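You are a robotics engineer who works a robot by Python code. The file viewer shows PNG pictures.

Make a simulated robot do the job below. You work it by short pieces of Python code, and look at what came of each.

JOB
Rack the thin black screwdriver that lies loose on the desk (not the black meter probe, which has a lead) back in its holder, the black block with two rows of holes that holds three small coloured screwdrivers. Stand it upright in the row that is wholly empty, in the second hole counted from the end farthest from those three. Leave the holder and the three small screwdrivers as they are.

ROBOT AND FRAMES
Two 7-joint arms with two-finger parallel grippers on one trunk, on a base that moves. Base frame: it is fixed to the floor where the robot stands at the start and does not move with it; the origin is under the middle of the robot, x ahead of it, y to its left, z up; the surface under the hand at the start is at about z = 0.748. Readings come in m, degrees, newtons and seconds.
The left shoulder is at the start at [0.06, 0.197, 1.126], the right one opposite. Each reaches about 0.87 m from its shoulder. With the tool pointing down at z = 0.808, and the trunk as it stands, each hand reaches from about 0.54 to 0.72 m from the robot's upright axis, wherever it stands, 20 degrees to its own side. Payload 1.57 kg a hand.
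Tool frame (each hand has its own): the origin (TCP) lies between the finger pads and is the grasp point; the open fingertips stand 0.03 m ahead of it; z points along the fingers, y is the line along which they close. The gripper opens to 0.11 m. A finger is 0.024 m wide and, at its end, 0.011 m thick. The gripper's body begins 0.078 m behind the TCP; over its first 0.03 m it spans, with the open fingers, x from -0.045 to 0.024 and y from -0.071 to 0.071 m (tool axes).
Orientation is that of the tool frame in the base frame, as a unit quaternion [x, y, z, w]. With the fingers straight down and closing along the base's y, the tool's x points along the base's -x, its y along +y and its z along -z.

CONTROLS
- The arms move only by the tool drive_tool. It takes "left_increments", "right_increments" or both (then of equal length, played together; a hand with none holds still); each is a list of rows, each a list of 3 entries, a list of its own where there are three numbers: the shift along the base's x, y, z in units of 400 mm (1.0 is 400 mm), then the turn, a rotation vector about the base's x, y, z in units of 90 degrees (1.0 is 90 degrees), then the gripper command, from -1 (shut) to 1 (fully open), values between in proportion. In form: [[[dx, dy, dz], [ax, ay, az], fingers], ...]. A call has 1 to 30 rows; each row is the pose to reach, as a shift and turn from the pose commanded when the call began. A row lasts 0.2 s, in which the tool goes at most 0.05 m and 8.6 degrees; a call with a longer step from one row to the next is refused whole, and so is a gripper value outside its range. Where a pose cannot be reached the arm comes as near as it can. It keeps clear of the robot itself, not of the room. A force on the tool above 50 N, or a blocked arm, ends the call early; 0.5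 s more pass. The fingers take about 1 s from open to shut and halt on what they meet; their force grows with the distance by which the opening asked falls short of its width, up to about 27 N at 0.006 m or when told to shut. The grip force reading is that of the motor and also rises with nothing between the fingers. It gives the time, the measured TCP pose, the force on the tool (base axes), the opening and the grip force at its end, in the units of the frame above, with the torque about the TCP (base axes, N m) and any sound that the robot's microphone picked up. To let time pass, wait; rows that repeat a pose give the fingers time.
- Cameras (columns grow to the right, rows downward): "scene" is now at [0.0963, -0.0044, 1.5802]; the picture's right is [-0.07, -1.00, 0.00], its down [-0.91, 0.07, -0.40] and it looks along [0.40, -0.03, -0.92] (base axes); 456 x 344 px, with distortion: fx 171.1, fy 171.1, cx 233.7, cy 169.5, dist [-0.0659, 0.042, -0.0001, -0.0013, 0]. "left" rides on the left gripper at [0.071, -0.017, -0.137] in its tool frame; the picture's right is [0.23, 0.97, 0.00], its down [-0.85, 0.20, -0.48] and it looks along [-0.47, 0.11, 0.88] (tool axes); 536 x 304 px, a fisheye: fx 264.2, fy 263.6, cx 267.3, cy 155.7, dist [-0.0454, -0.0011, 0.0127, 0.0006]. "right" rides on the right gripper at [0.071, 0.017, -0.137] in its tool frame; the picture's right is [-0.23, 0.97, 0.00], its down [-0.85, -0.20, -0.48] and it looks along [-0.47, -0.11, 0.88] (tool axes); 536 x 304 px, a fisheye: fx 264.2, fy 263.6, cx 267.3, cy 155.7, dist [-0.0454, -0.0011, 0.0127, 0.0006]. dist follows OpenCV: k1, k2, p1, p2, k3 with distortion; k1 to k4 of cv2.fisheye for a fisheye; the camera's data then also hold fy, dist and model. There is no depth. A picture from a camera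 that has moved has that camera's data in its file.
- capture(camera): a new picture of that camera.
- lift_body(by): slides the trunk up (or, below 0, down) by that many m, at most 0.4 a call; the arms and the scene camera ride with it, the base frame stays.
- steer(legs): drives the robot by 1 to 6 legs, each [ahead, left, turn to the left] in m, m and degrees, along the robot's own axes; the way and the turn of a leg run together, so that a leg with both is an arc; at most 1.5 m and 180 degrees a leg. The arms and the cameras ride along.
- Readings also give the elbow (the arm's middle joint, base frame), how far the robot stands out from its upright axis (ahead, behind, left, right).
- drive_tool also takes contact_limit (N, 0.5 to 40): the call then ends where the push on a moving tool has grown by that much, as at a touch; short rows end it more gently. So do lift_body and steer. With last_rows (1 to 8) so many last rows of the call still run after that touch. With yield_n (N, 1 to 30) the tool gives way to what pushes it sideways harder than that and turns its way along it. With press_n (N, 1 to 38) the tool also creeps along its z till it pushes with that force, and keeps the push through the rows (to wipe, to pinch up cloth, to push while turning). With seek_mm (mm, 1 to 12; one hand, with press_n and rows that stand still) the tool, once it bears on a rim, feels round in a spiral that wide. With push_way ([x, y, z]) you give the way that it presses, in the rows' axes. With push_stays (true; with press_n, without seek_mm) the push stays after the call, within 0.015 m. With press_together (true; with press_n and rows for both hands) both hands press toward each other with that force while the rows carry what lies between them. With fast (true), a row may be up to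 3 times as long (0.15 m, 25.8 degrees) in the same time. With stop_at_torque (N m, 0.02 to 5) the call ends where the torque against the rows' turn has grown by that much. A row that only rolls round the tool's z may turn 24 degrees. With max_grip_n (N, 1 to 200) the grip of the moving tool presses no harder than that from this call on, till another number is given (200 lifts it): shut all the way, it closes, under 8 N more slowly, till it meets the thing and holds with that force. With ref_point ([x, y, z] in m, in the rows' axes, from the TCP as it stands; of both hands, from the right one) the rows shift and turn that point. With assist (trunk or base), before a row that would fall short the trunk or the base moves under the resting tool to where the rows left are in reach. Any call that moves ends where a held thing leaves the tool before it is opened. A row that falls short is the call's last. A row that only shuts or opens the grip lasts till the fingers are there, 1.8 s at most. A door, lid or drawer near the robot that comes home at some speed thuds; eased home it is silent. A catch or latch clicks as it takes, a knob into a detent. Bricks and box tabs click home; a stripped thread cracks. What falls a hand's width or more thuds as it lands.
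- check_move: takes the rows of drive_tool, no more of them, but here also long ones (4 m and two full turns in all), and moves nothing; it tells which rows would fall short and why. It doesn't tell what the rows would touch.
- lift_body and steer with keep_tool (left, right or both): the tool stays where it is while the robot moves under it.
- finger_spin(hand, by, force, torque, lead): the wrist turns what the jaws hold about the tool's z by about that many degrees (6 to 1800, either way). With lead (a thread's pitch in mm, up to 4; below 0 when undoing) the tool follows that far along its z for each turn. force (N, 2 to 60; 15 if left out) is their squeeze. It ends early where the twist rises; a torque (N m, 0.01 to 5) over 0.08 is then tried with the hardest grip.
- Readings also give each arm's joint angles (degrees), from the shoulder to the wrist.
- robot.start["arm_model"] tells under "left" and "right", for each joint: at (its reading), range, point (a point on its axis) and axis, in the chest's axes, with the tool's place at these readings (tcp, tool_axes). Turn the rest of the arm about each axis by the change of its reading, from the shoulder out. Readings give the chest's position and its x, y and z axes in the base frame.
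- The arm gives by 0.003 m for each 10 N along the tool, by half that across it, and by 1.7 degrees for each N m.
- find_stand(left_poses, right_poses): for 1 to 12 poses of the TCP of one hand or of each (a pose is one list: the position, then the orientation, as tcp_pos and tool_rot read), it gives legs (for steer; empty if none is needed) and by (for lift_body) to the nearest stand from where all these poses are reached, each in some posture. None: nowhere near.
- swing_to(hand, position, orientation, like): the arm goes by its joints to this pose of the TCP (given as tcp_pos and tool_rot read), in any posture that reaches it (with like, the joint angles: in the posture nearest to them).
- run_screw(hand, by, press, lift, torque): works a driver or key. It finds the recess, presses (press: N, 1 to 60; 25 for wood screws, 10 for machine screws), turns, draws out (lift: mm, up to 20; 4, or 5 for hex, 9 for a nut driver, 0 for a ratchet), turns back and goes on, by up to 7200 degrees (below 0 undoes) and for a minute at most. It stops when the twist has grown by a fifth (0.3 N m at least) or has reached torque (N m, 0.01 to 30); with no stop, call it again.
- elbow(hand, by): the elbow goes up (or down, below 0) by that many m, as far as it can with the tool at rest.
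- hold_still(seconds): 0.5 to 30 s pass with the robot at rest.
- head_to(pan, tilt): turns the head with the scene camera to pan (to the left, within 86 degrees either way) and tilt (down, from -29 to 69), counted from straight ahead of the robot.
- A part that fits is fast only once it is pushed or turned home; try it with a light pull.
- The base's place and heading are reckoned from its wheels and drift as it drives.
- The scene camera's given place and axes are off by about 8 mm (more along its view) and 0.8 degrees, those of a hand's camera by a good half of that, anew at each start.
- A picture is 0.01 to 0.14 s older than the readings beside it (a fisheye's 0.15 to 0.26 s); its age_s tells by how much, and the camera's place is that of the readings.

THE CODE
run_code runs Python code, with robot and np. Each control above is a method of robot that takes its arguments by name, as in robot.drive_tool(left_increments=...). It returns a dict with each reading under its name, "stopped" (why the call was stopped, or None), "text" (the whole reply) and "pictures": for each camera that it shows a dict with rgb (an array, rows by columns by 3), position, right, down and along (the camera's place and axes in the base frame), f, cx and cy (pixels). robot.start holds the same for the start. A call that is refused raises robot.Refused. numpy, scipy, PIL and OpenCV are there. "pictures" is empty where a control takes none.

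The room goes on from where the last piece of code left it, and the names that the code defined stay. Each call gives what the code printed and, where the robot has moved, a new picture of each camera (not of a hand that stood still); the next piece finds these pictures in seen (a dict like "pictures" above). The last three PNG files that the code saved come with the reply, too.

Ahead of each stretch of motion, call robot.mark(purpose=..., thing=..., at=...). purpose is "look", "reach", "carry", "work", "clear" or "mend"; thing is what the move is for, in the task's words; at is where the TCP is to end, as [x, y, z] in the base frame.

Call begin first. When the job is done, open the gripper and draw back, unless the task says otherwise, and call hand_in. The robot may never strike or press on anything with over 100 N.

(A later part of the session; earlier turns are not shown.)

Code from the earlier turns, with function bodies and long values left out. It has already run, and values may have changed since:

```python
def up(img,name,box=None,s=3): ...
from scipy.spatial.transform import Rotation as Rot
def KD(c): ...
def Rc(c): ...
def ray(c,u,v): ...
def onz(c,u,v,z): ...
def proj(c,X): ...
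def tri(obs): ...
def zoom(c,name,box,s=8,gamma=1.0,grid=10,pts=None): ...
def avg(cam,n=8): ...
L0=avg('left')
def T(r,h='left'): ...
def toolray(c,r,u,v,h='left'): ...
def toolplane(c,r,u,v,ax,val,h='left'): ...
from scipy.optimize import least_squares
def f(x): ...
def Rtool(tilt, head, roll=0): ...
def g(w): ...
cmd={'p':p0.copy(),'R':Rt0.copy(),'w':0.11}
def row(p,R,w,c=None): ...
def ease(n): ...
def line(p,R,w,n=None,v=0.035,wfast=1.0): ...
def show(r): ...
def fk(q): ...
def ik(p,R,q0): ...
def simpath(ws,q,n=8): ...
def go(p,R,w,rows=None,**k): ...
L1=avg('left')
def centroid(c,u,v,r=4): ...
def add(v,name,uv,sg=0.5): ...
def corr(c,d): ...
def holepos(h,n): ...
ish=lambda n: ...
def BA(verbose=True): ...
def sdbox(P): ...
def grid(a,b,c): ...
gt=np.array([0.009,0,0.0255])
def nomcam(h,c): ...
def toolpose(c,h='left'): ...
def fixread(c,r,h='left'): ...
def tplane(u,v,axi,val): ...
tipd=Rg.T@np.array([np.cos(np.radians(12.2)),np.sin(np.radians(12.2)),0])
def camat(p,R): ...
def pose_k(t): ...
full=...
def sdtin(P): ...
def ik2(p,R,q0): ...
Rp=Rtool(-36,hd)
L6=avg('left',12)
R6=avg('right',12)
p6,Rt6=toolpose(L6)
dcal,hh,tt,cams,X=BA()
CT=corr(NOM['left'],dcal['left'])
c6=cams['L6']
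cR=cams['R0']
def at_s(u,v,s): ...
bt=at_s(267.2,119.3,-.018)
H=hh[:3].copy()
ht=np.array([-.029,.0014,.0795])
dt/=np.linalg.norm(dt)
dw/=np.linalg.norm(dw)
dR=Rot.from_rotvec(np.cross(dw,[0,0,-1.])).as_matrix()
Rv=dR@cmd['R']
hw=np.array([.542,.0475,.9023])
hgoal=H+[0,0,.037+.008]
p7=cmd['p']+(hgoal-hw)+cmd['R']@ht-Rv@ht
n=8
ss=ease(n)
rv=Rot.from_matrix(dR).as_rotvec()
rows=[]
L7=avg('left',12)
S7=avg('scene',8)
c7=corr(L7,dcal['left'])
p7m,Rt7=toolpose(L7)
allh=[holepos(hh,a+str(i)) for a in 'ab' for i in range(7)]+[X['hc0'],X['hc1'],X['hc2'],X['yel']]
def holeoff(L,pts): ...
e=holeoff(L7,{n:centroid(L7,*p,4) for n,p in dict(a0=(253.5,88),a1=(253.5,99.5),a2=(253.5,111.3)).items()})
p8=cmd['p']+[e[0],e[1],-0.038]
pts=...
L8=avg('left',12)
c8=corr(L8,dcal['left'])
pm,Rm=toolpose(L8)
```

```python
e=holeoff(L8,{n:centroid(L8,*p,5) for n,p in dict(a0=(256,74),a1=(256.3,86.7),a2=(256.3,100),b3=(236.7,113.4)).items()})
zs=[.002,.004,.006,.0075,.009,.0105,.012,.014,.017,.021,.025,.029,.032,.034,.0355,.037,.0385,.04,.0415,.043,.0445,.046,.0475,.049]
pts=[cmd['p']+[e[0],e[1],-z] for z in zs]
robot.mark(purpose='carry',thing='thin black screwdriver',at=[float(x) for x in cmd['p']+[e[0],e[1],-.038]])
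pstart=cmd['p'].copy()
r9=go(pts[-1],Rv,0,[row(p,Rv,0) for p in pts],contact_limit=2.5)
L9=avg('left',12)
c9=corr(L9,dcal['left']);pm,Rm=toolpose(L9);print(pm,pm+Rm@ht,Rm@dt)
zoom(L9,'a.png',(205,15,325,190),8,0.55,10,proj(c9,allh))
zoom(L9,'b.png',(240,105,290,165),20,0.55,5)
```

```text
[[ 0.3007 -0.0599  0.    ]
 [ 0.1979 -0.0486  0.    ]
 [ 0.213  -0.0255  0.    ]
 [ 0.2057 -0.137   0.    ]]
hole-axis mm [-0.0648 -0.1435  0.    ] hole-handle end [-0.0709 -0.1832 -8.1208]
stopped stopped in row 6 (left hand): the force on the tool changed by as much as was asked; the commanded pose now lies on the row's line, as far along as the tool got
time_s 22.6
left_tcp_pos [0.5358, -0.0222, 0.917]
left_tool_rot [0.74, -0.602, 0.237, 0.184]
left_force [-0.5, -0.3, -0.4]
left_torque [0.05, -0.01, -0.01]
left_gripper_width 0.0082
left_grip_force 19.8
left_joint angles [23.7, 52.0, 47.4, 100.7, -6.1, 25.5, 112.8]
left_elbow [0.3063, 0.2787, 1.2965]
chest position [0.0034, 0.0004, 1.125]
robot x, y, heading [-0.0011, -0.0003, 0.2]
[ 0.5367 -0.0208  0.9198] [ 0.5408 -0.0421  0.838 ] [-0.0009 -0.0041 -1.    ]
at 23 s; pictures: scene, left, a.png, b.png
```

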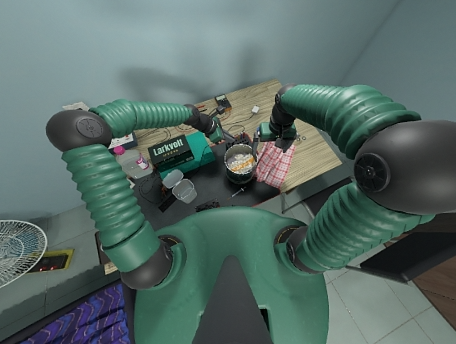

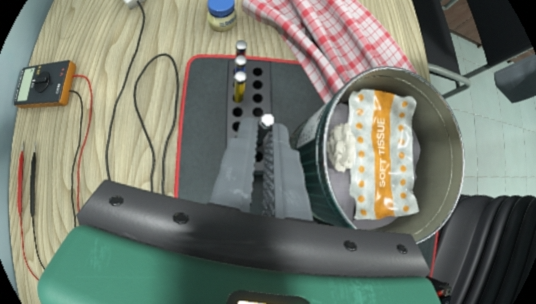

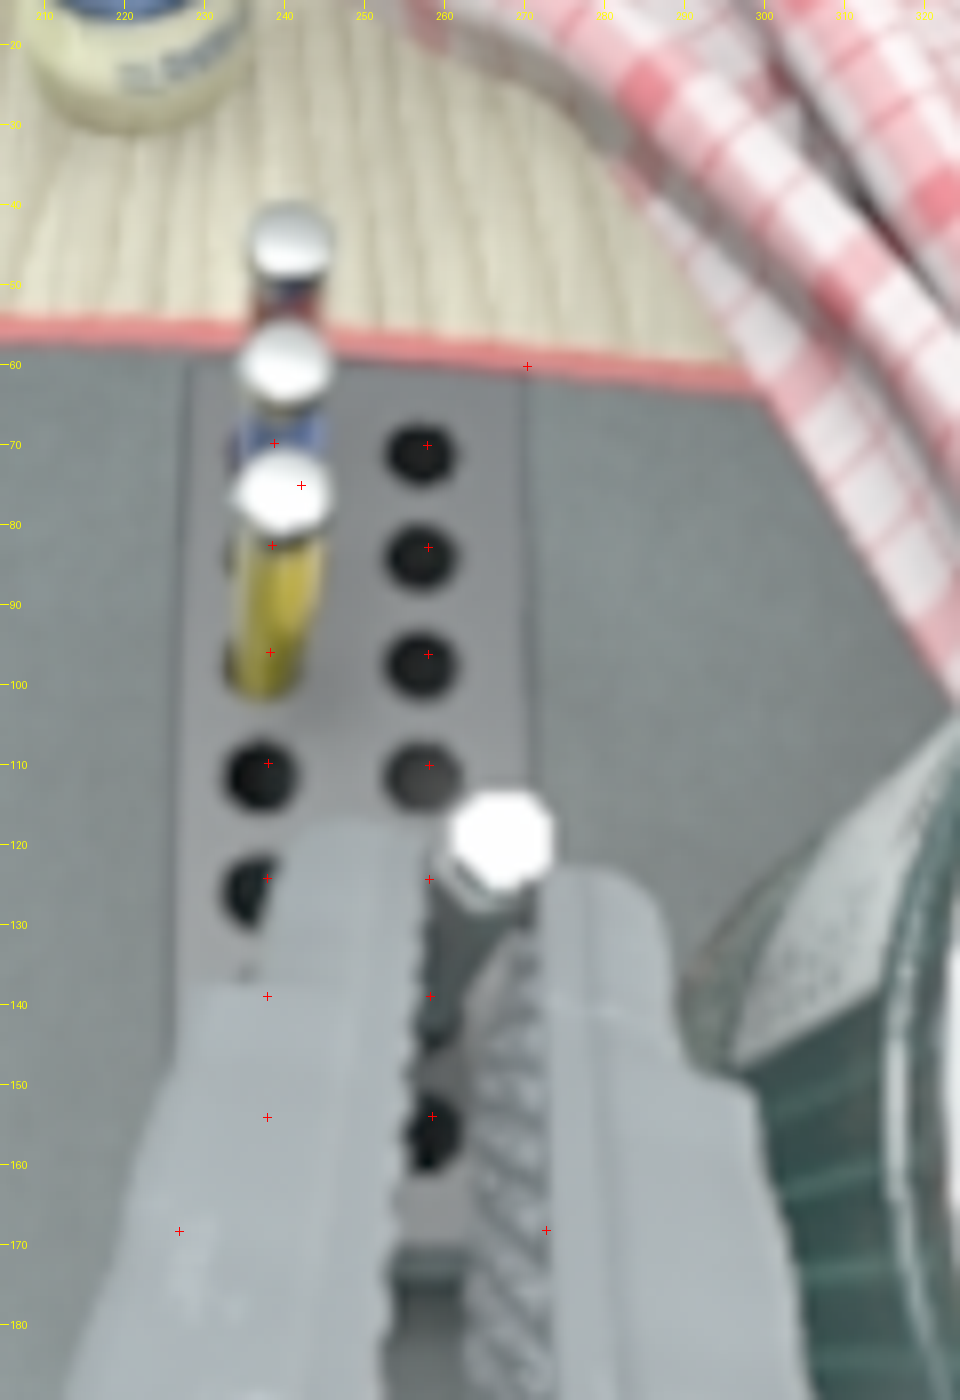

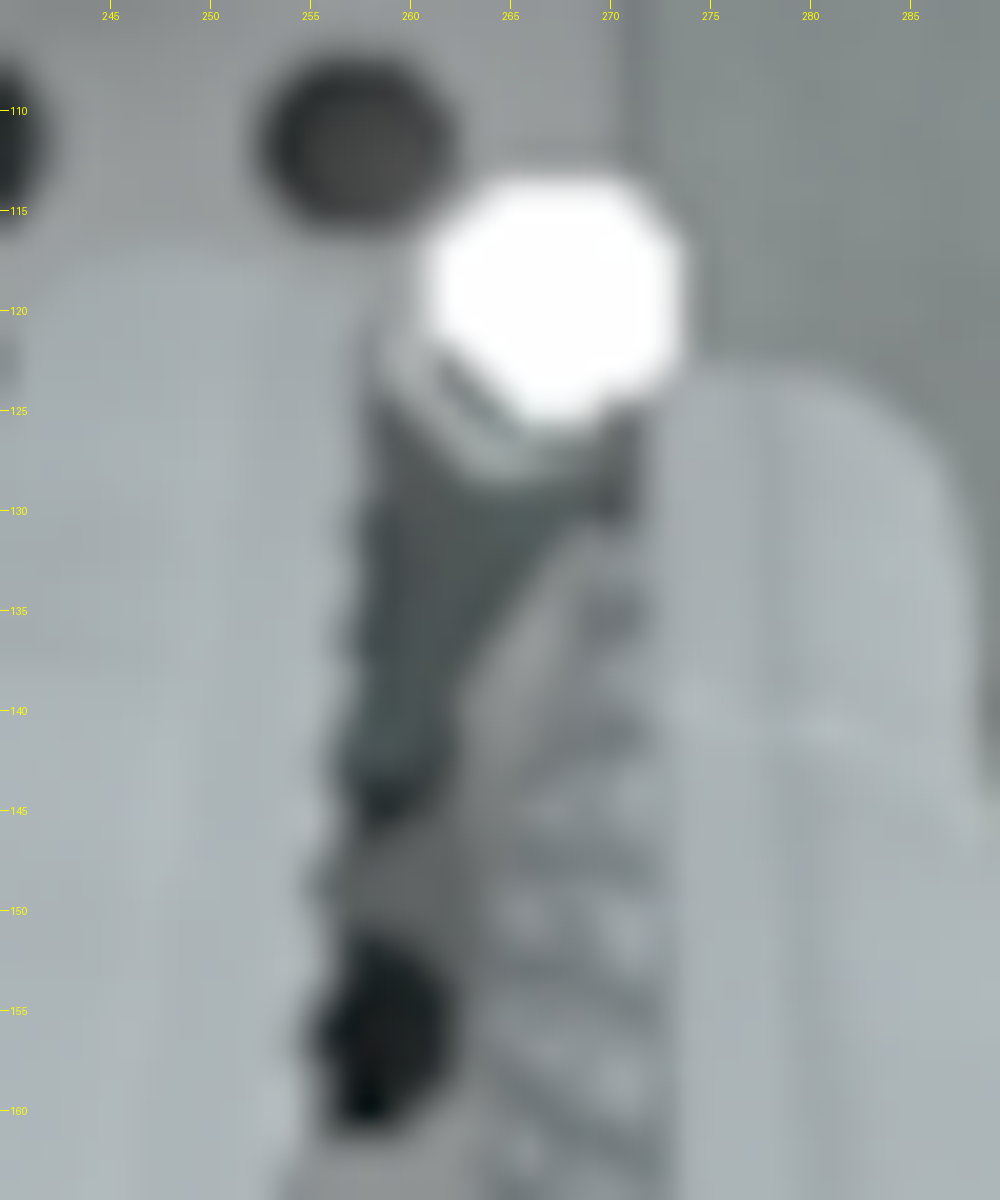

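```python
def holepx(L,pts):
    c=corr(L,dcal['left']);q={n:centroid(L,*p,5) for n,p in pts.items()}
    Ps=np.array([holepos(hh,n) for n in q]);uv=np.array(list(q.values()))
    s=least_squares(lambda x:np.r_[((proj(c,Ps+x)-uv)/.15).ravel(),x[2]/.0015],np.zeros(3),x_scale=.001)
    return c,hh[:3]+s.x,proj(c,[hh[:3]+s.x,holepos(hh,'a6')+s.x])
c,Hh,px=holepx(L9,dict(a0=(257,71.3),a1=(257,84.3),a2=(257,97.8),b3=(237,111.5)))
hpx=(256.8,140.0)
e=Hh-onz(c,*hpx,Hh[2]);print(px,Hh,e*1000)
cmd['R']=Rv.copy();cmd['p']=pstart-[0,0,.0075]
p=cmd['p']+[e[0],e[1],.0004]
robot.mark(purpose='carry',thing='thin black screwdriver',at=[float(x) for x in p-[0,0,.031]])
r10=go(p,Rv,0,[row(p,Rv,0)])
L10=avg('left',12)
c,Hh,px=holepx(L10,dict(a0=(256.5,70.3),a1=(256.5,83.3),a2=(256.5,96.8),b3=(236.5,110.5)))
e=Hh-onz(c,*hpx,Hh[2]);print(px,Hh,e*1000)
zoom(L10,'b.png',(240,105,290,165),20,0.55,5,list(px)+[hpx])
```

```text
[[257.405  140.8064]
 [257.5498 155.8294]] [ 0.5405 -0.0425  0.8367] [-0.8155  0.4736  0.    ]
stopped None
time_s 23.3
left_tcp_pos [0.5348, -0.0221, 0.9193]
left_tool_rot [0.74, -0.602, 0.237, 0.184]
left_force [0.4, 0.4, -1.1]
left_torque [0.02, 0.01, -0.01]
left_gripper_width 0.0082
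left_grip_force 20.1
left_joint angles [23.9, 51.8, 47.4, 101.0, -6.1, 25.4, 112.8]
left_elbow [0.3063, 0.2792, 1.302]
chest position [0.0033, 0.0004, 1.125]
robot x, y, heading [-0.0011, -0.0003, 0.2]
[[257.0213 140.7981]
 [257.1848 155.8614]] [ 0.5383 -0.0432  0.8363] [-0.4825  0.6095  0.    ]
at 23 s; pictures: scene, b.png
```

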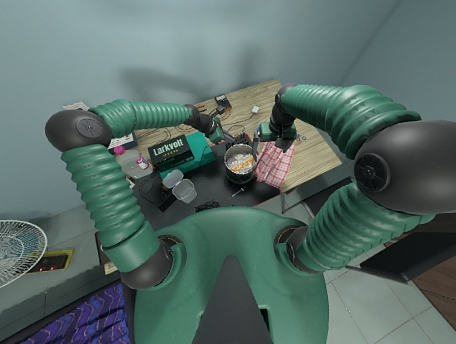

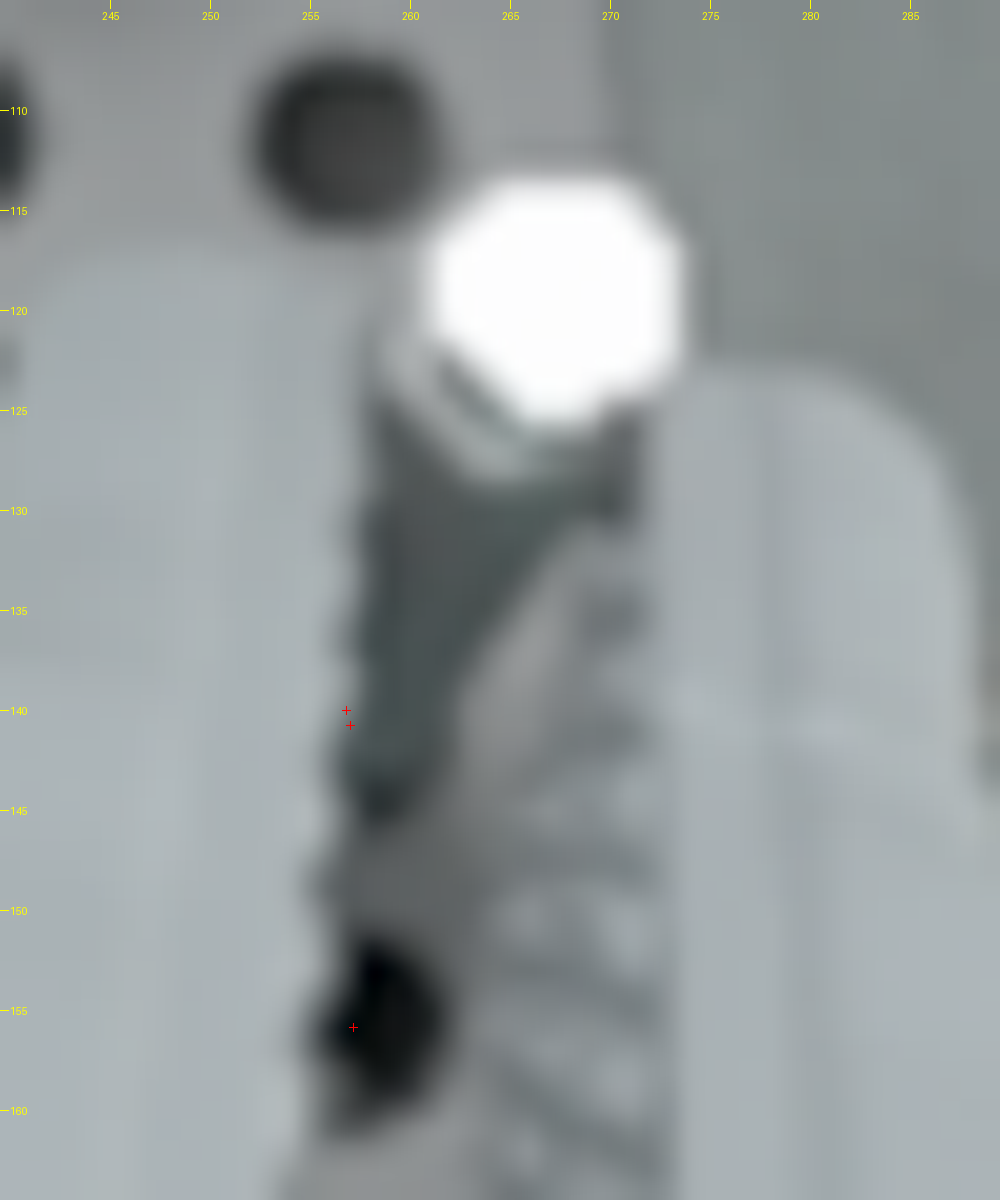

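```python
e=np.array([-.0006,.0009])
zs=[0,.0008,.002,.0035,.005,.007,.01,.014,.018,.022,.025,.027,.0285,.03,.0315,.033,.0345,.036,.0375,.039,.0405,.042]
pstart=cmd['p'].copy()
pts=[cmd['p']+[e[0],e[1],-z] for z in zs]
robot.mark(purpose='carry',thing='thin black screwdriver',at=[float(x) for x in cmd['p']+[e[0],e[1],-.031]])
r11=go(pts[-1],Rv,0,[row(p,Rv,0) for p in pts],contact_limit=2.5)
L11=avg('left',12)
c11=corr(L11,dcal['left']);pm,Rm=toolpose(L11);print(pm,pm+Rm@ht,Rm@dt)
zoom(L11,'a.png',(205,5,325,190),8,0.55,10,proj(c11,allh))
zoom(L11,'b.png',(240,105,290,165),20,0.55,5)
```

```text
stopped stopped in row 4 (left hand): the force on the tool changed by as much as was asked; the commanded pose now lies on the row's line, as far along as the tool got
time_s 24.6
left_tcp_pos [0.5342, -0.0202, 0.9175]
left_tool_rot [0.74, -0.602, 0.237, 0.185]
left_force [0.2, -0.1, 0.4]
left_torque [-0.03, -0.03, 0.02]
left_gripper_width 0.0082
left_grip_force 19.7
left_joint angles [24.1, 52.0, 47.5, 101.2, -6.1, 25.2, 112.6]
left_elbow [0.3092, 0.2788, 1.2975]
chest position [0.0032, 0.0004, 1.125]
robot x, y, heading [-0.0011, -0.0003, 0.2]
[ 0.5337 -0.0197  0.9178] [ 0.5378 -0.0412  0.8361] [-0.0003 -0.0066 -1.    ]
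at 25 s; pictures: scene, a.png, b.png
```

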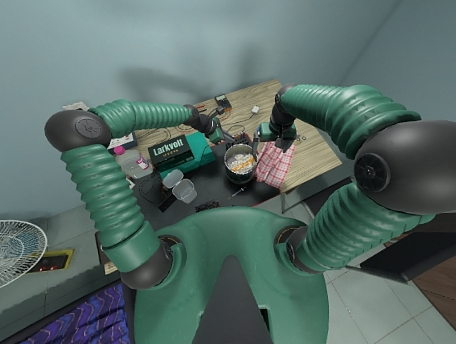

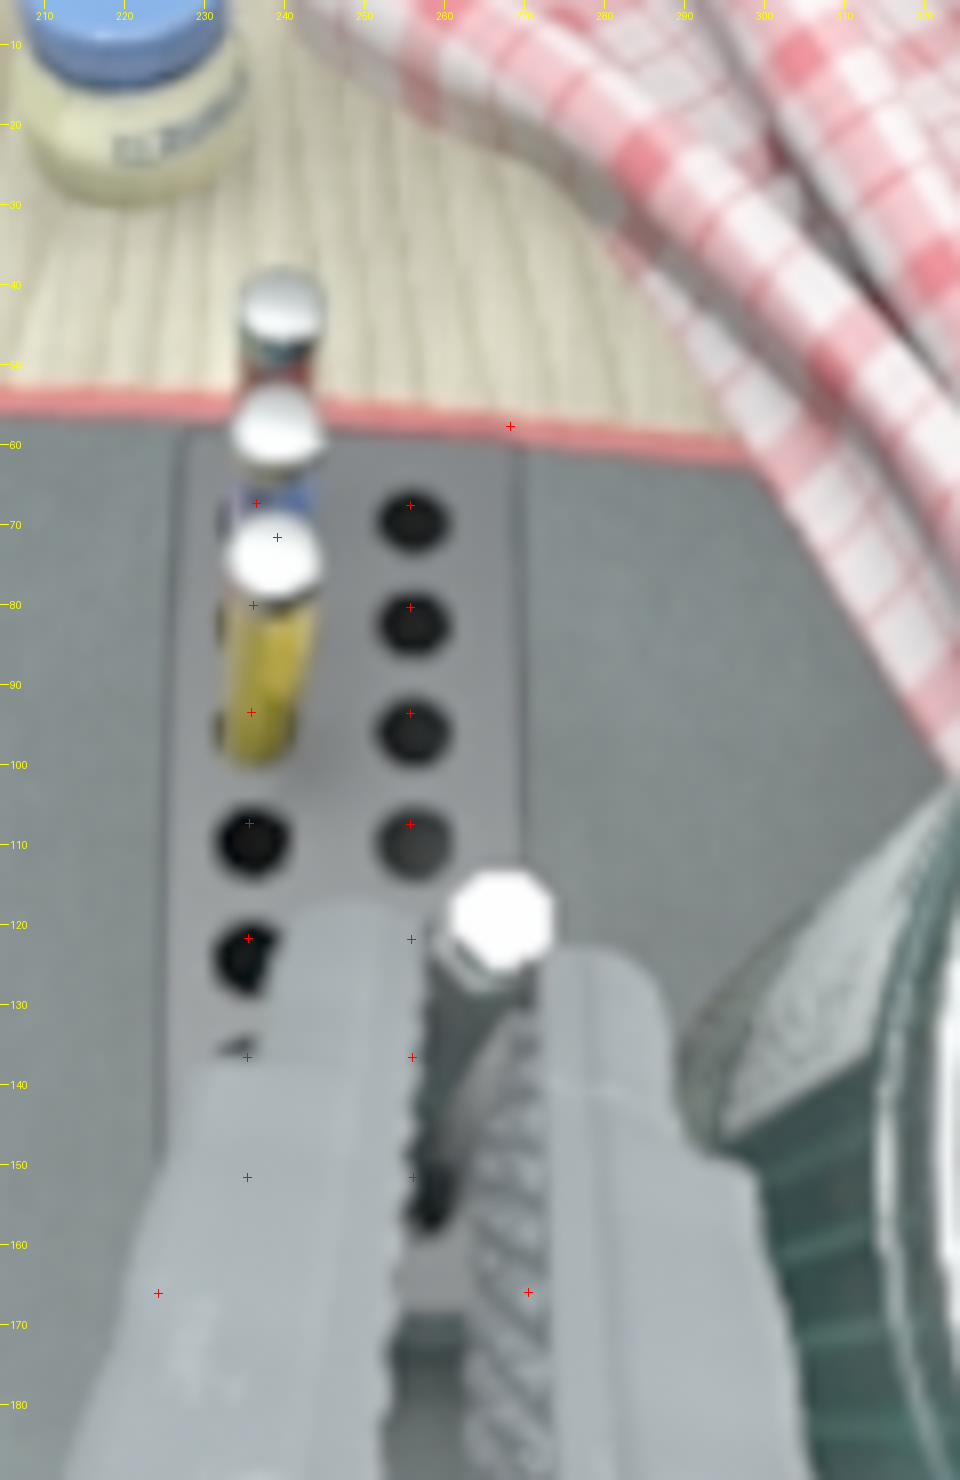

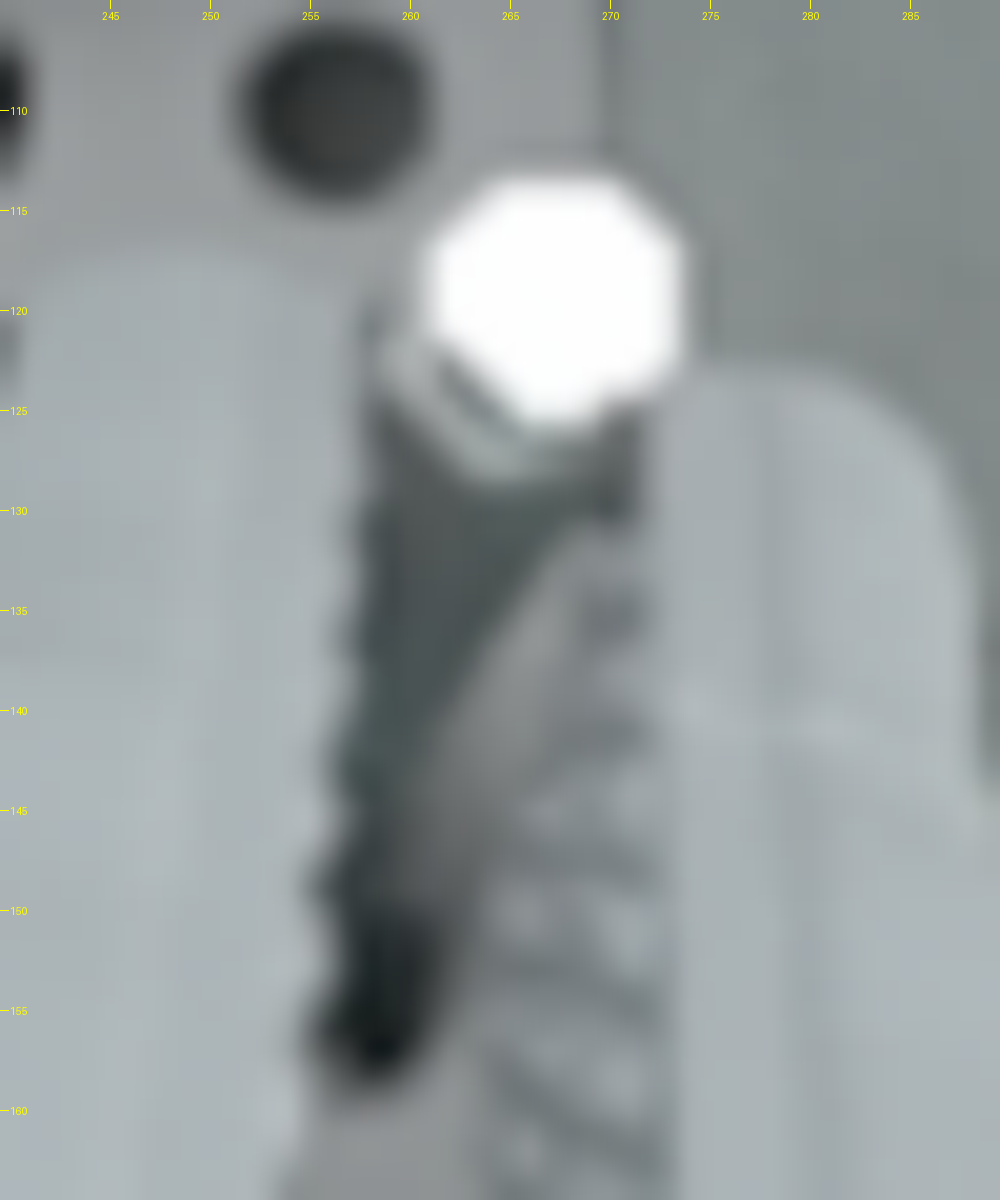

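```python
from scipy.ndimage import map_coordinates
c,Hh,px=holepx(L11,dict(a0=(256,69.6),a1=(256,82.6),a2=(256,96),b3=(236,109.8)));print('now',px,(Hh-onz(c,*hpx,Hh[2]))*1000,'dist',np.linalg.norm(Hh-c['position']))
# hole diameter
im=L11['rgb'].mean(2)
for (u,v) in [(256,82.6),(256,96),(236,109.8)]:
    u,v=centroid(L11,u,v,5);W=[]
    for a in np.arange(0,6.28,.2):
        r=np.arange(0,7,.05);pr=map_coordinates(im,[v+r*np.sin(a),u+r*np.cos(a)],order=3)
        th=(pr[40:60].mean()+pr[-15:].mean())/2;rr=r[np.argmax(pr>th)];W.append(onz(c,u+rr*np.cos(a),v+rr*np.sin(a),Hh[2]))
    W=np.array(W);print('hole d',2*np.linalg.norm(W-W.mean(0),axis=1).mean())
np.set_printoptions(linewidth=200)
for nm,L in (('L6',L6),('L7',L7),('L9',L9),('L10',L10),('L11',L11)):
    print(nm,np.arange(254,268))
    for v in range(132,149): print(v,L['rgb'][v,254:268,0].round().astype(int))
# R6 centre line and width
imR=R6['rgb'][...,1];a0=np.array([435.5,147.4]);b0=np.array([470.,182.3]);dd=(b0-a0)/np.linalg.norm(b0-a0);nn=np.array([dd[1],-dd[0]])
CL=[]
for s in np.arange(3,47,2.):
    t=np.arange(-5.5,5.51,.1);P_=a0+dd*s+t[:,None]*nn;pr=map_coordinates(imR,[P_[:,1],P_[:,0]],order=3)
    i0=np.argmin(pr[25:-25])+25;lo=pr[i0]
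    thl=(pr[:i0].max()+lo)/2;thr=(pr[i0:].max()+lo)/2
    l=i0-np.argmax(pr[i0::-1]>thl);r_=i0+np.argmax(pr[i0:]>thr)
    m=(P_[l]+P_[r_])/2;CL.append(m);print(s,m.round(2),round(t[r_]-t[l],2))
```

```text
now [[256.4358 139.1278]
 [256.5705 154.1895]] [ 0.6322 -0.6191  0.    ] dist 0.24493420225651857
hole d 0.00933190911635938
hole d 0.009393159306366475
hole d 0.009434192766760639
L6 [254 255 256 257 258 259 260 261 262 263 264 265 266 267]
132 [132 132 121  91  50  41  44  46  49  51  52  52  53  61]
133 [132 134 128  99  54  40  43  46  48  50  50  50  56  68]
134 [132 132 121  91  51  40  42  46  48  49  49  51  61  73]
135 [132 130 109  77  46  40  43  46  47  47  48  57  73  77]
136 [132 128 100  67  44  41  44  47  47  46  53  69  85  82]
137 [132 127  98  66  46  43  45  47  46  50  65  82  91  84]
138 [132 128 106  75  50  44  46  46  47  58  75  89  91  78]
139 [132 128 106  74  50  45  46  47  53  71  84  90  86  72]
140 [131 126  98  67  48  45  46  52  65  84  90  88  81  66]
141 [130 121  88  58  46  45  49  61  80  90  91  88  79  62]
142 [127 113  80  52  46  48  56  71  87  92  90  86  77  65]
143 [127 111  77  52  51  60  72  82  91  91  89  81  68  66]
144 [128 113  86  67  68  78  86  90  91  91  88  78  67  75]
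145 [129 116  99  90  91  93  93  92  90  90  89  82  76  84]
146 [128 112  99  94  95  96  93  90  90  92  91  81  65  68]
147 [127 107  96  93  94  95  94  92  91  93  90  77  58  58]
148 [127 104  94  94  95  95  94  93  93  92  82  68  59  62]
L7 [254 255 256 257 258 259 260 261 262 263 264 265 266 267]
132 [126 127 113  81  38  25  28  30  31  32  32  32  33  44]
133 [127 129 121  89  41  24  27  30  32  32  31  31  38  57]
134 [128 130 120  86  39  24  28  30  32  32  31  34  47  65]
135 [129 130 111  75  35  24  29  31  32  30  31  39  53  69]
136 [130 128 102  64  31  27  32  33  32  32  41  51  59  71]
137 [131 128 100  63  32  30  34  34  33  39  59  68  63  71]
138 [131 132 113  78  40  32  35  34  37  54  75  79  64  71]
139 [132 133 115  79  41  33  35  36  47  74  89  83  64  70]
140 [132 130 104  68  39  34  36  44  65  91  97  84  62  67]
141 [131 124  89  53  36  34  39  58  84  98  97  83  61  62]
142 [128 114  75  42  35  38  49  70  92  99  96  82  61  61]
143 [128 113  70  37  38  52  68  84  96  98  94  80  62  66]
144 [130 120  80  49  55  70  84  92  96  96  92  82  70  77]
145 [133 130  95  69  77  86  90  92  94  94  91  84  80  88]
146 [134 129  86  57  68  83  88  89  91  92  90  83  73  78]
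147 [130 114  69  38  54  77  85  87  88  89  88  79  65  67]
148 [123  91  48  25  44  72  82  84  85  83  79  72  65  66]
L9 [254 255 256 257 258 259 260 261 262 263 264 265 266 267]
132 [122 123 110  79  36  23  27  30  31  30  30  30  34  49]
133 [123 126 119  88  39  23  27  29  31  30  29  30  42  67]
134 [124 126 117  84  38  22  26  29  30  29  28  37  57  78]
135 [125 125 107  72  32  22  27  28  28  27  30  49  77  87]
136 [126 124  97  59  27  23  26  28  28  28  41  66  92  92]
137 [126 124  97  58  26  22  27  28  28  34  59  85  98  90]
138 [126 127 110  75  34  24  27  28  30  46  71  90  94  84]
139 [127 129 110  74  34  24  27  27  35  60  79  88  87  78]
140 [128 127  99  61  30  24  27  27  37  66  82  85  80  73]
141 [127 122  85  47  28  26  27  25  33  61  78  82  76  68]
142 [125 112  71  35  27  26  25  22  30  58  74  76  70  63]
143 [124 111  66  28  20  20  19  20  32  58  70  70  64  64]
144 [127 118  75  31  12  11  14  22  37  59  67  67  67  74]
145 [130 130  89  41  12  10  17  28  43  59  66  69  76  84]
146 [130 127  86  41  19  22  32  39  45  56  62  64  68  75]
147 [125 108  72  39  30  34  40  43  45  53  59  61  60  64]
148 [118  87  55  38  38  40  43  43  43  49  58  63  62  62]
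L10 [254 255 256 257 258 259 260 261 262 263 264 265 266 267]
132 [120 120 109  77  35  23  27  29  30  29  28  28  32  47]
133 [121 123 116  86  39  22  26  28  29  29  27  28  41  66]
134 [122 124 115  83  37  22  25  27  28  27  27  35  56  77]
135 [123 124 106  71  31  21  25  27  27  26  28  47  75  85]
136 [124 122  96  58  26  22  26  27  26  27  40  65  90  90]
137 [124 122  96  58  26  22  26  26  25  34  58  84  97  89]
138 [125 125 109  75  34  23  26  26  28  45  71  90  94  83]
139 [125 128 111  76  34  24  26  26  34  59  78  89  87  77]
140 [126 126 101  63  30  23  25  27  39  68  81  84  82  73]
141 [125 120  84  46  27  25  26  27  39  66  79  82  79  68]
142 [122 109  69  34  26  26  25  26  38  64  76  76  72  64]
143 [122 109  65  27  19  20  21  26  41  62  71  69  64  64]
144 [125 117  73  30  13  13  19  30  46  60  66  66  66  73]
145 [128 127  87  40  13  13  23  36  49  58  63  68  75  83]
146 [128 125  85  41  23  26  33  40  47  54  59  63  68  74]
147 [123 107  70  39  32  35  38  41  44  50  56  59  59  63]
148 [117  85  53  37  38  40  40  41  44  46  52  58  60  62]
L11 [254 255 256 257 258 259 260 261 262 263 264 265 266 267]
132 [123 124 111  79  36  24  28  30  31  30  29  30  33  49]
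133 [124 126 119  88  40  24  28  29  31  29  28  28  41  67]
134 [125 127 118  85  38  22  27  28  29  28  28  35  55  77]
135 [126 126 107  72  32  22  26  28  28  26  29  47  74  85]
136 [127 124  97  60  26  23  27  28  27  27  40  64  88  89]
137 [126 124  97  60  27  24  27  27  27  33  56  79  91  87]
138 [126 127 110  75  34  24  27  27  29  41  65  83  86  80]
139 [128 129 110  74  35  25  27  27  34  53  72  82  82  76]
140 [128 128 100  62  31  24  26  31  43  62  74  80  79  72]
141 [127 122  86  47  28  25  27  36  51  64  72  77  76  68]
142 [124 112  71  36  27  27  29  39  53  62  70  74  72  64]
143 [124 111  67  28  22  26  32  42  53  60  66  68  65  65]
144 [127 119  75  33  20  25  34  44  52  56  62  65  66  73]
145 [130 129  89  45  23  25  32  41  50  53  56  64  76  84]
146 [131 127  85  40  20  23  31  40  48  49  51  58  68  75]
147 [125 106  64  27  17  22  31  40  45  46  51  56  59  65]
148 [118  81  41  17  17  23  31  38  41  43  53  60  62  63]
3.0 [437.57 149.57] 2.1
5.0 [439.09 150.89] 2.0
7.0 [440.6 152.2] 2.1
9.0 [442.08 153.55] 2.3
11.0 [443.52 154.94] 2.2
13.0 [444.99 156.29] 2.2
15.0 [446.4  157.72] 2.2
17.0 [447.91 159.03] 2.3
19.0 [449.43 160.35] 4.2
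21.0 [450.83 161.77] 4.8
23.0 [452.31 163.12] 5.2
25.0 [453.75 164.51] 5.3
27.0 [455.16 165.93] 5.5
29.0 [456.53 167.39] 5.6
31.0 [457.93 168.81] 5.6
33.0 [459.38 170.2 ] 5.7
35.0 [460.71 171.69] 5.7
37.0 [462.22 173.01] 6.0
39.0 [463.59 174.47] 5.7
41.0 [464.89 176.  ] 6.0
43.0 [466.33 177.38] 6.1
45.0 [467.7  178.84] 6.2
at 25 s; pictures: none, as the robot has not moved
```

```python
cmd['R']=Rv.copy();cmd['p']=pstart+[-.0006,.0009,-.001]
e=np.array([.00068,-.00064])
zs=[-.0005,-.0003,.0006,.0018,.0032,.005,.007,.01,.014,.018,.022,.025,.027,.0285,.03,.0315,.033,.0345,.036,.0375,.039,.0405]
pstart=cmd['p'].copy()
pts=[cmd['p']+[e[0],e[1],-z] for z in zs]
robot.mark(purpose='carry',thing='thin black screwdriver',at=[float(x) for x in cmd['p']+[e[0],e[1],-.03]])
r12=go(pts[-1],Rv,0,[row(p,Rv,0) for p in pts],contact_limit=3.0)
L12=avg('left',12)
c12=corr(L12,dcal['left']);pm,Rm=toolpose(L12);print(pm,pm+Rm@ht,Rm@dt)
zoom(L12,'a.png',(205,5,325,190),8,0.55,10,proj(c12,allh))
zoom(L12,'b.png',(240,105,290,165),20,0.55,5)
```

```text
stopped stopped in row 5 (left hand): the force on the tool changed by as much as was asked; the commanded pose now lies on the row's line, as far along as the tool got
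time_s 26.0
left_tcp_pos [0.5343, -0.0219, 0.9178]
left_tool_rot [0.74, -0.602, 0.238, 0.184]
left_force [1.2, 1.0, 1.4]
left_torque [-0.05, -0.07, -0.01]
left_gripper_width 0.0082
left_grip_force 19.9
left_joint angles [23.9, 52.0, 47.4, 101.0, -6.0, 25.3, 112.5]
left_elbow [0.3092, 0.2788, 1.2975]
chest position [0.0031, 0.0004, 1.125]
robot x, y, heading [-0.0011, -0.0003, 0.2]
[ 0.5341 -0.022   0.9179] [ 0.5383 -0.0436  0.8362] [ 0.0011 -0.0068 -1.    ]
at 26 s; pictures: scene, a.png, b.png
```

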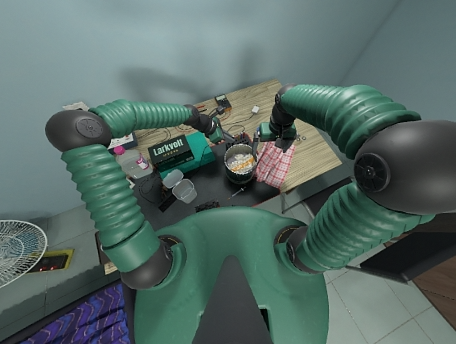

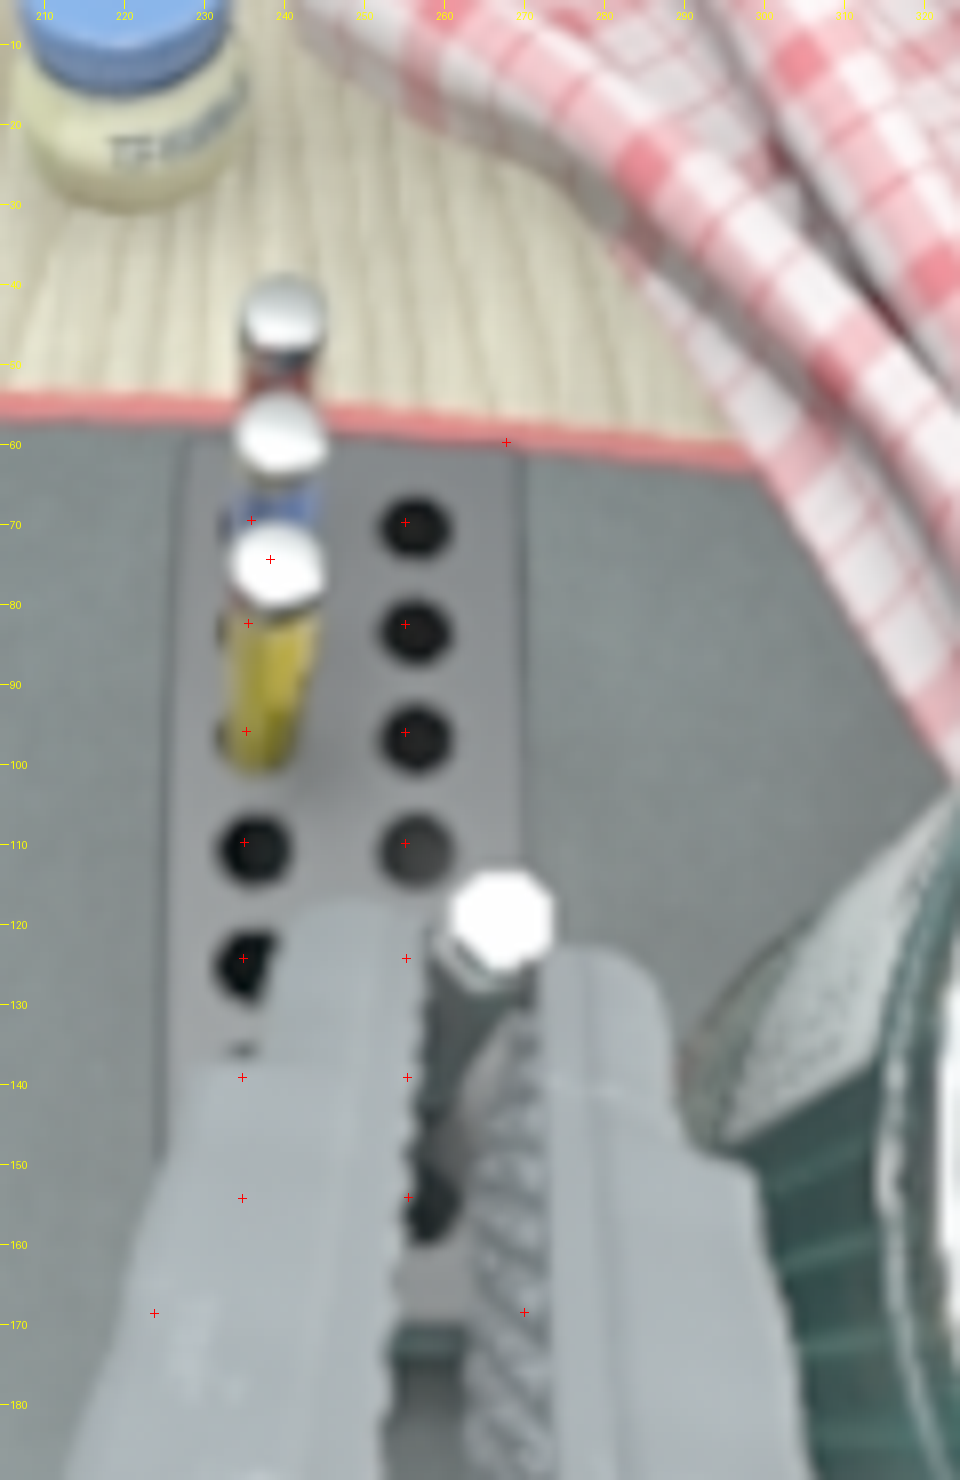

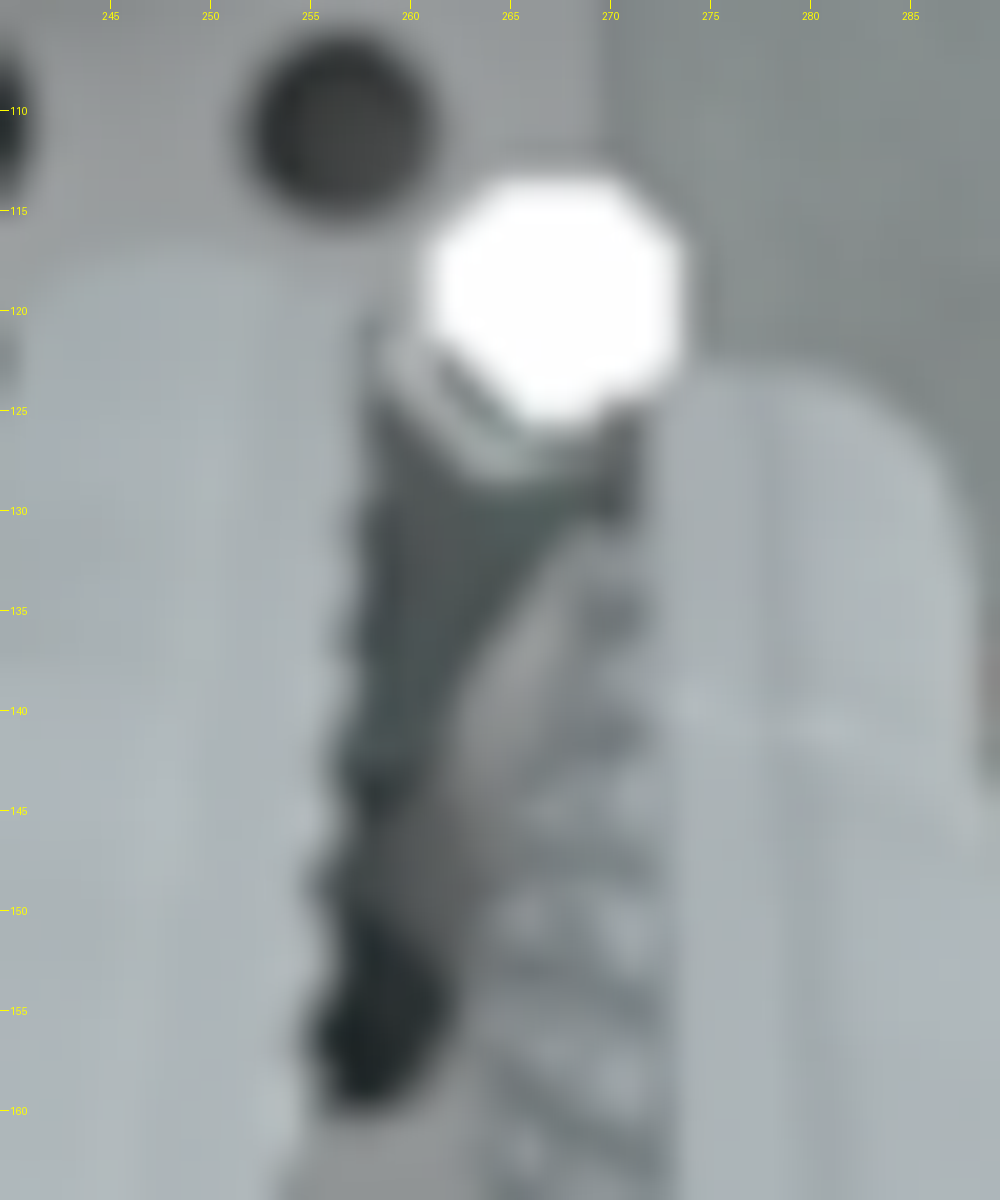

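```python
c,Hh,px=holepx(L12,dict(a0=(256,70.4),a1=(256,83.4),a2=(256,96.8),b3=(236,110.8)));print('now',px)
rr=[robot.capture(camera='left') for i in range(20)]
print(rr[0].keys())
if 'left_force' in rr[0]:
    F=np.array([list(r['left_force'])+list(r['left_torque']) for r in rr]);print(F[:4],F.mean(0),F.std(0))
# model fit of the handle's end in R6
from scipy.ndimage import gaussian_filter
x0,y0,x1,y1=440,151,460,169;SS=8
uu,vv=np.meshgrid((np.arange((x1-x0+10)*SS)+.5)/SS-.5+x0-5,(np.arange((y1-y0+10)*SS)+.5)/SS-.5+y0-5)
tgt=R6['rgb'][y0:y1,x0:x1,1];U,V=np.meshgrid(np.arange(x0,x1),np.arange(y0,y1))
mask=(np.abs((U-448.8)*nn[0]+(V-159.6)*nn[1])<4.5)&(((U-448.8)*dd[0]+(V-159.6)*dd[1])<7.5)
def rend(x,Lc):
    s0,t0,ang,r,re,rs,sg,bg,fg,fs=x
    d=np.array([np.cos(ang),np.sin(ang)]);s=(uu-448.8)*d[0]+(vv-159.6)*d[1]-s0;t=(uu-448.8)*d[1]-(vv-159.6)*d[0]-t0
    k=.66;D=np.full(s.shape,9.)
    for a in np.linspace(0,1,9): D=np.minimum(D,np.hypot((s-a*Lc)/k,t)-(re+a*(r-re) if Lc>0 else r))
    D=np.minimum(D,np.where(s>Lc,np.abs(t)-r*(1+.0035*(s-Lc)),9))
    m=np.clip(.5-D*SS/2,0,1);ms=np.clip(.5-(np.abs(t)-rs)*SS/2,0,1)
    im=(bg*(1-ms)+fs*ms)*(1-m)+fg*m
    im=gaussian_filter(im,abs(sg)*SS).reshape(y1-y0+10,SS,-1,SS).mean((1,3));return im[5:-5,5:-5]
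for Lc in (0,.5,1,1.5,2,3,4,6):
    s=least_squares(lambda x:np.r_[(rend(x,Lc)-tgt)[mask],(x[5]-.85)*50],[0,0,.76,2.8,2,.85,.6,170,20,70],diff_step=1e-3,x_scale=[1,1,.05,1,1,1,1,50,50,50])
    print(Lc,round(np.sqrt(np.mean(s.fun**2)),2),s.x.round(2))
zoom(L1,'a.png',(245,60,285,128),20,0.7,5)
zoom(L0,'b.png',(190,100,230,168),20,0.7,5)
```

```text
now [[256.8229 140.0903]
 [256.9827 155.1676]]
dict_keys(['stopped', 'text', 'taken', 'pictures'])
0 6.54 [   1.33   -0.26    0.76    2.58 -142.52    0.54    0.78  180.28   29.58   15.57]
0.5 6.54 [  0.83  -0.26   0.76   2.58 -54.17   0.53   0.78 180.28  29.54  12.66]
1 6.21 [  0.9   -0.26   0.76   2.61   2.16   0.55   0.76 179.88  29.95  20.5 ]
1.5 6.07 [  0.82  -0.26   0.76   2.63   2.12   0.55   0.76 179.75  30.14  22.57]
2 5.94 [  0.79  -0.26   0.76   2.66   2.12   0.56   0.75 179.74  30.42  23.18]
3 5.77 [  0.86  -0.26   0.76   2.7    2.19   0.56   0.75 179.66  30.43  24.33]
4 5.68 [  0.9   -0.26   0.76   2.75   2.24   0.56   0.75 179.66  30.4   24.61]
6 5.72 [  0.99  -0.27   0.76   2.86   2.32   0.56   0.75 179.73  30.25  23.98]
at 26 s; pictures: a.png, b.png
```

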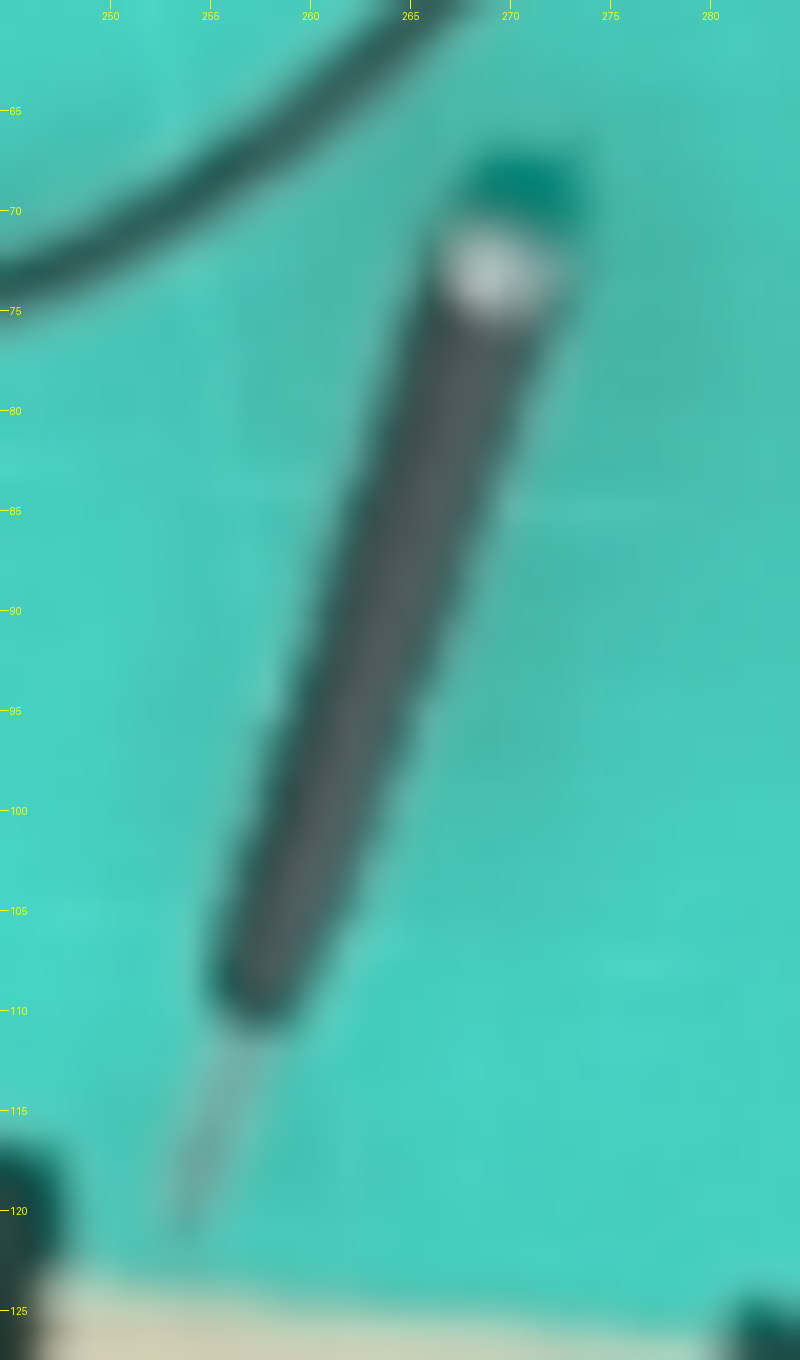

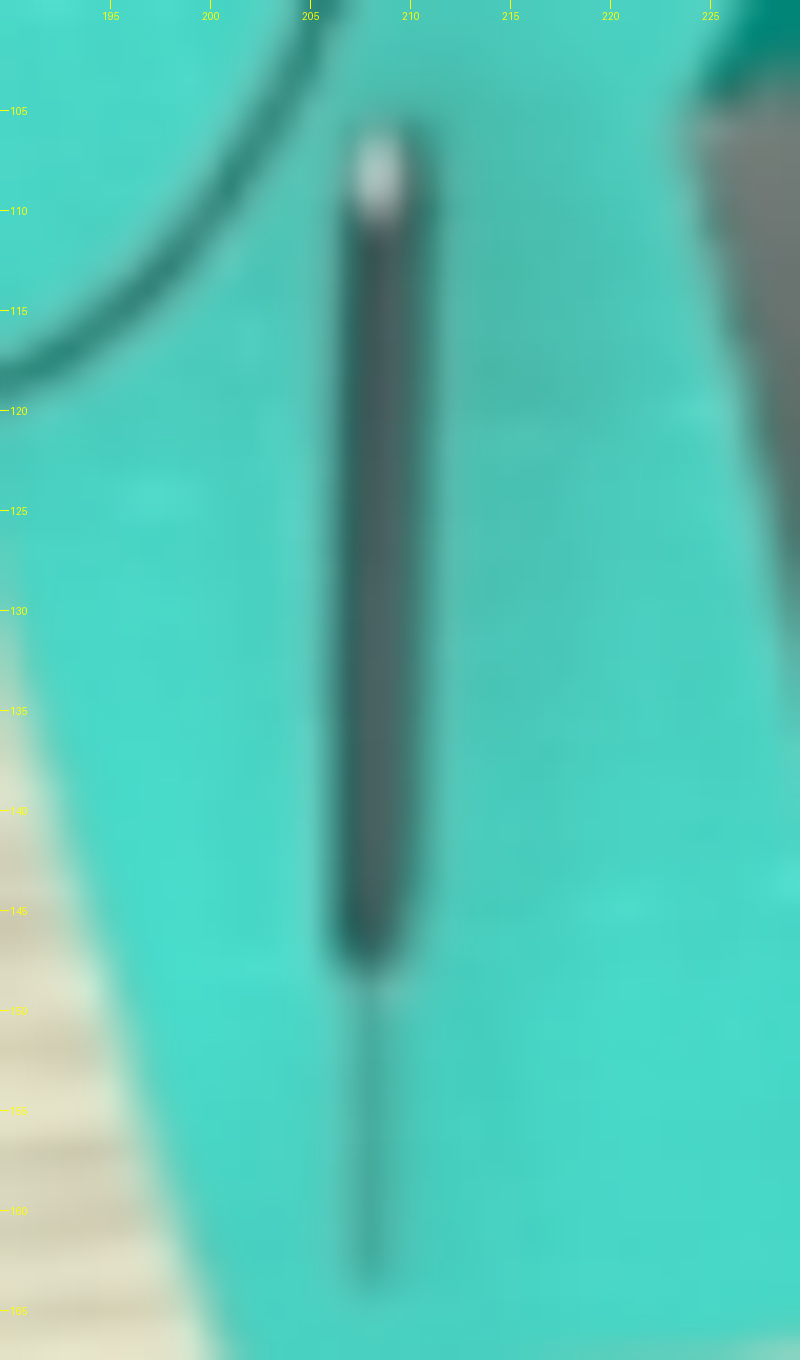

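```python
cmd['R']=Rv.copy();cmd['p']=np.array([.5343,-.0219,.9178])
e=Hh-onz(c,256.25,140.8,Hh[2]);print(e*1000)
zs=[-.0008,-.0006,.0003,.0013,.0023,.0035,.005,.007,.01,.014,.018,.022,.025,.027,.0285,.03,.0315,.033,.0345,.036,.0375,.039,.0405]
pstart=cmd['p'].copy()
pts=[cmd['p']+[e[0],e[1],-z] for z in zs]
robot.mark(purpose='work',thing='thin black screwdriver',at=[float(x) for x in cmd['p']+[e[0],e[1],-.002]])
r13=go(pts[-1],Rv,0,[row(p,Rv,0) for p in pts],contact_limit=4.5)
L13=avg('left',12)
c13=corr(L13,dcal['left']);pm,Rm=toolpose(L13);print(pm,pm+Rm@ht,Rm@dt)
zoom(L13,'a.png',(205,5,325,190),8,0.55,10,proj(c13,allh))
zoom(L13,'b.png',(240,105,290,165),20,0.55,5)
```

```text
[-0.2262 -0.8272  0.    ]
stopped stopped in row 13 (left hand): the force on the tool changed by as much as was asked; the commanded pose now lies on the row's line, as far along as the tool got
time_s 29.1
left_tcp_pos [0.5352, -0.0232, 0.9004]
left_tool_rot [0.739, -0.603, 0.236, 0.185]
left_force [0.0, -0.4, 1.5]
left_torque [-0.04, -0.02, 0.02]
left_gripper_width 0.0082
left_grip_force 20.2
left_joint angles [22.9, 54.0, 46.0, 100.7, -6.2, 23.6, 111.6]
left_elbow [0.3178, 0.2773, 1.2894]
chest position [0.0032, 0.0004, 1.125]
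robot x, y, heading [-0.0011, -0.0003, 0.2]
[ 0.5335 -0.0234  0.9012] [ 0.5375 -0.045   0.8194] [-0.0013 -0.0078 -1.    ]
at 29 s; pictures: scene, left, a.png, b.png
```

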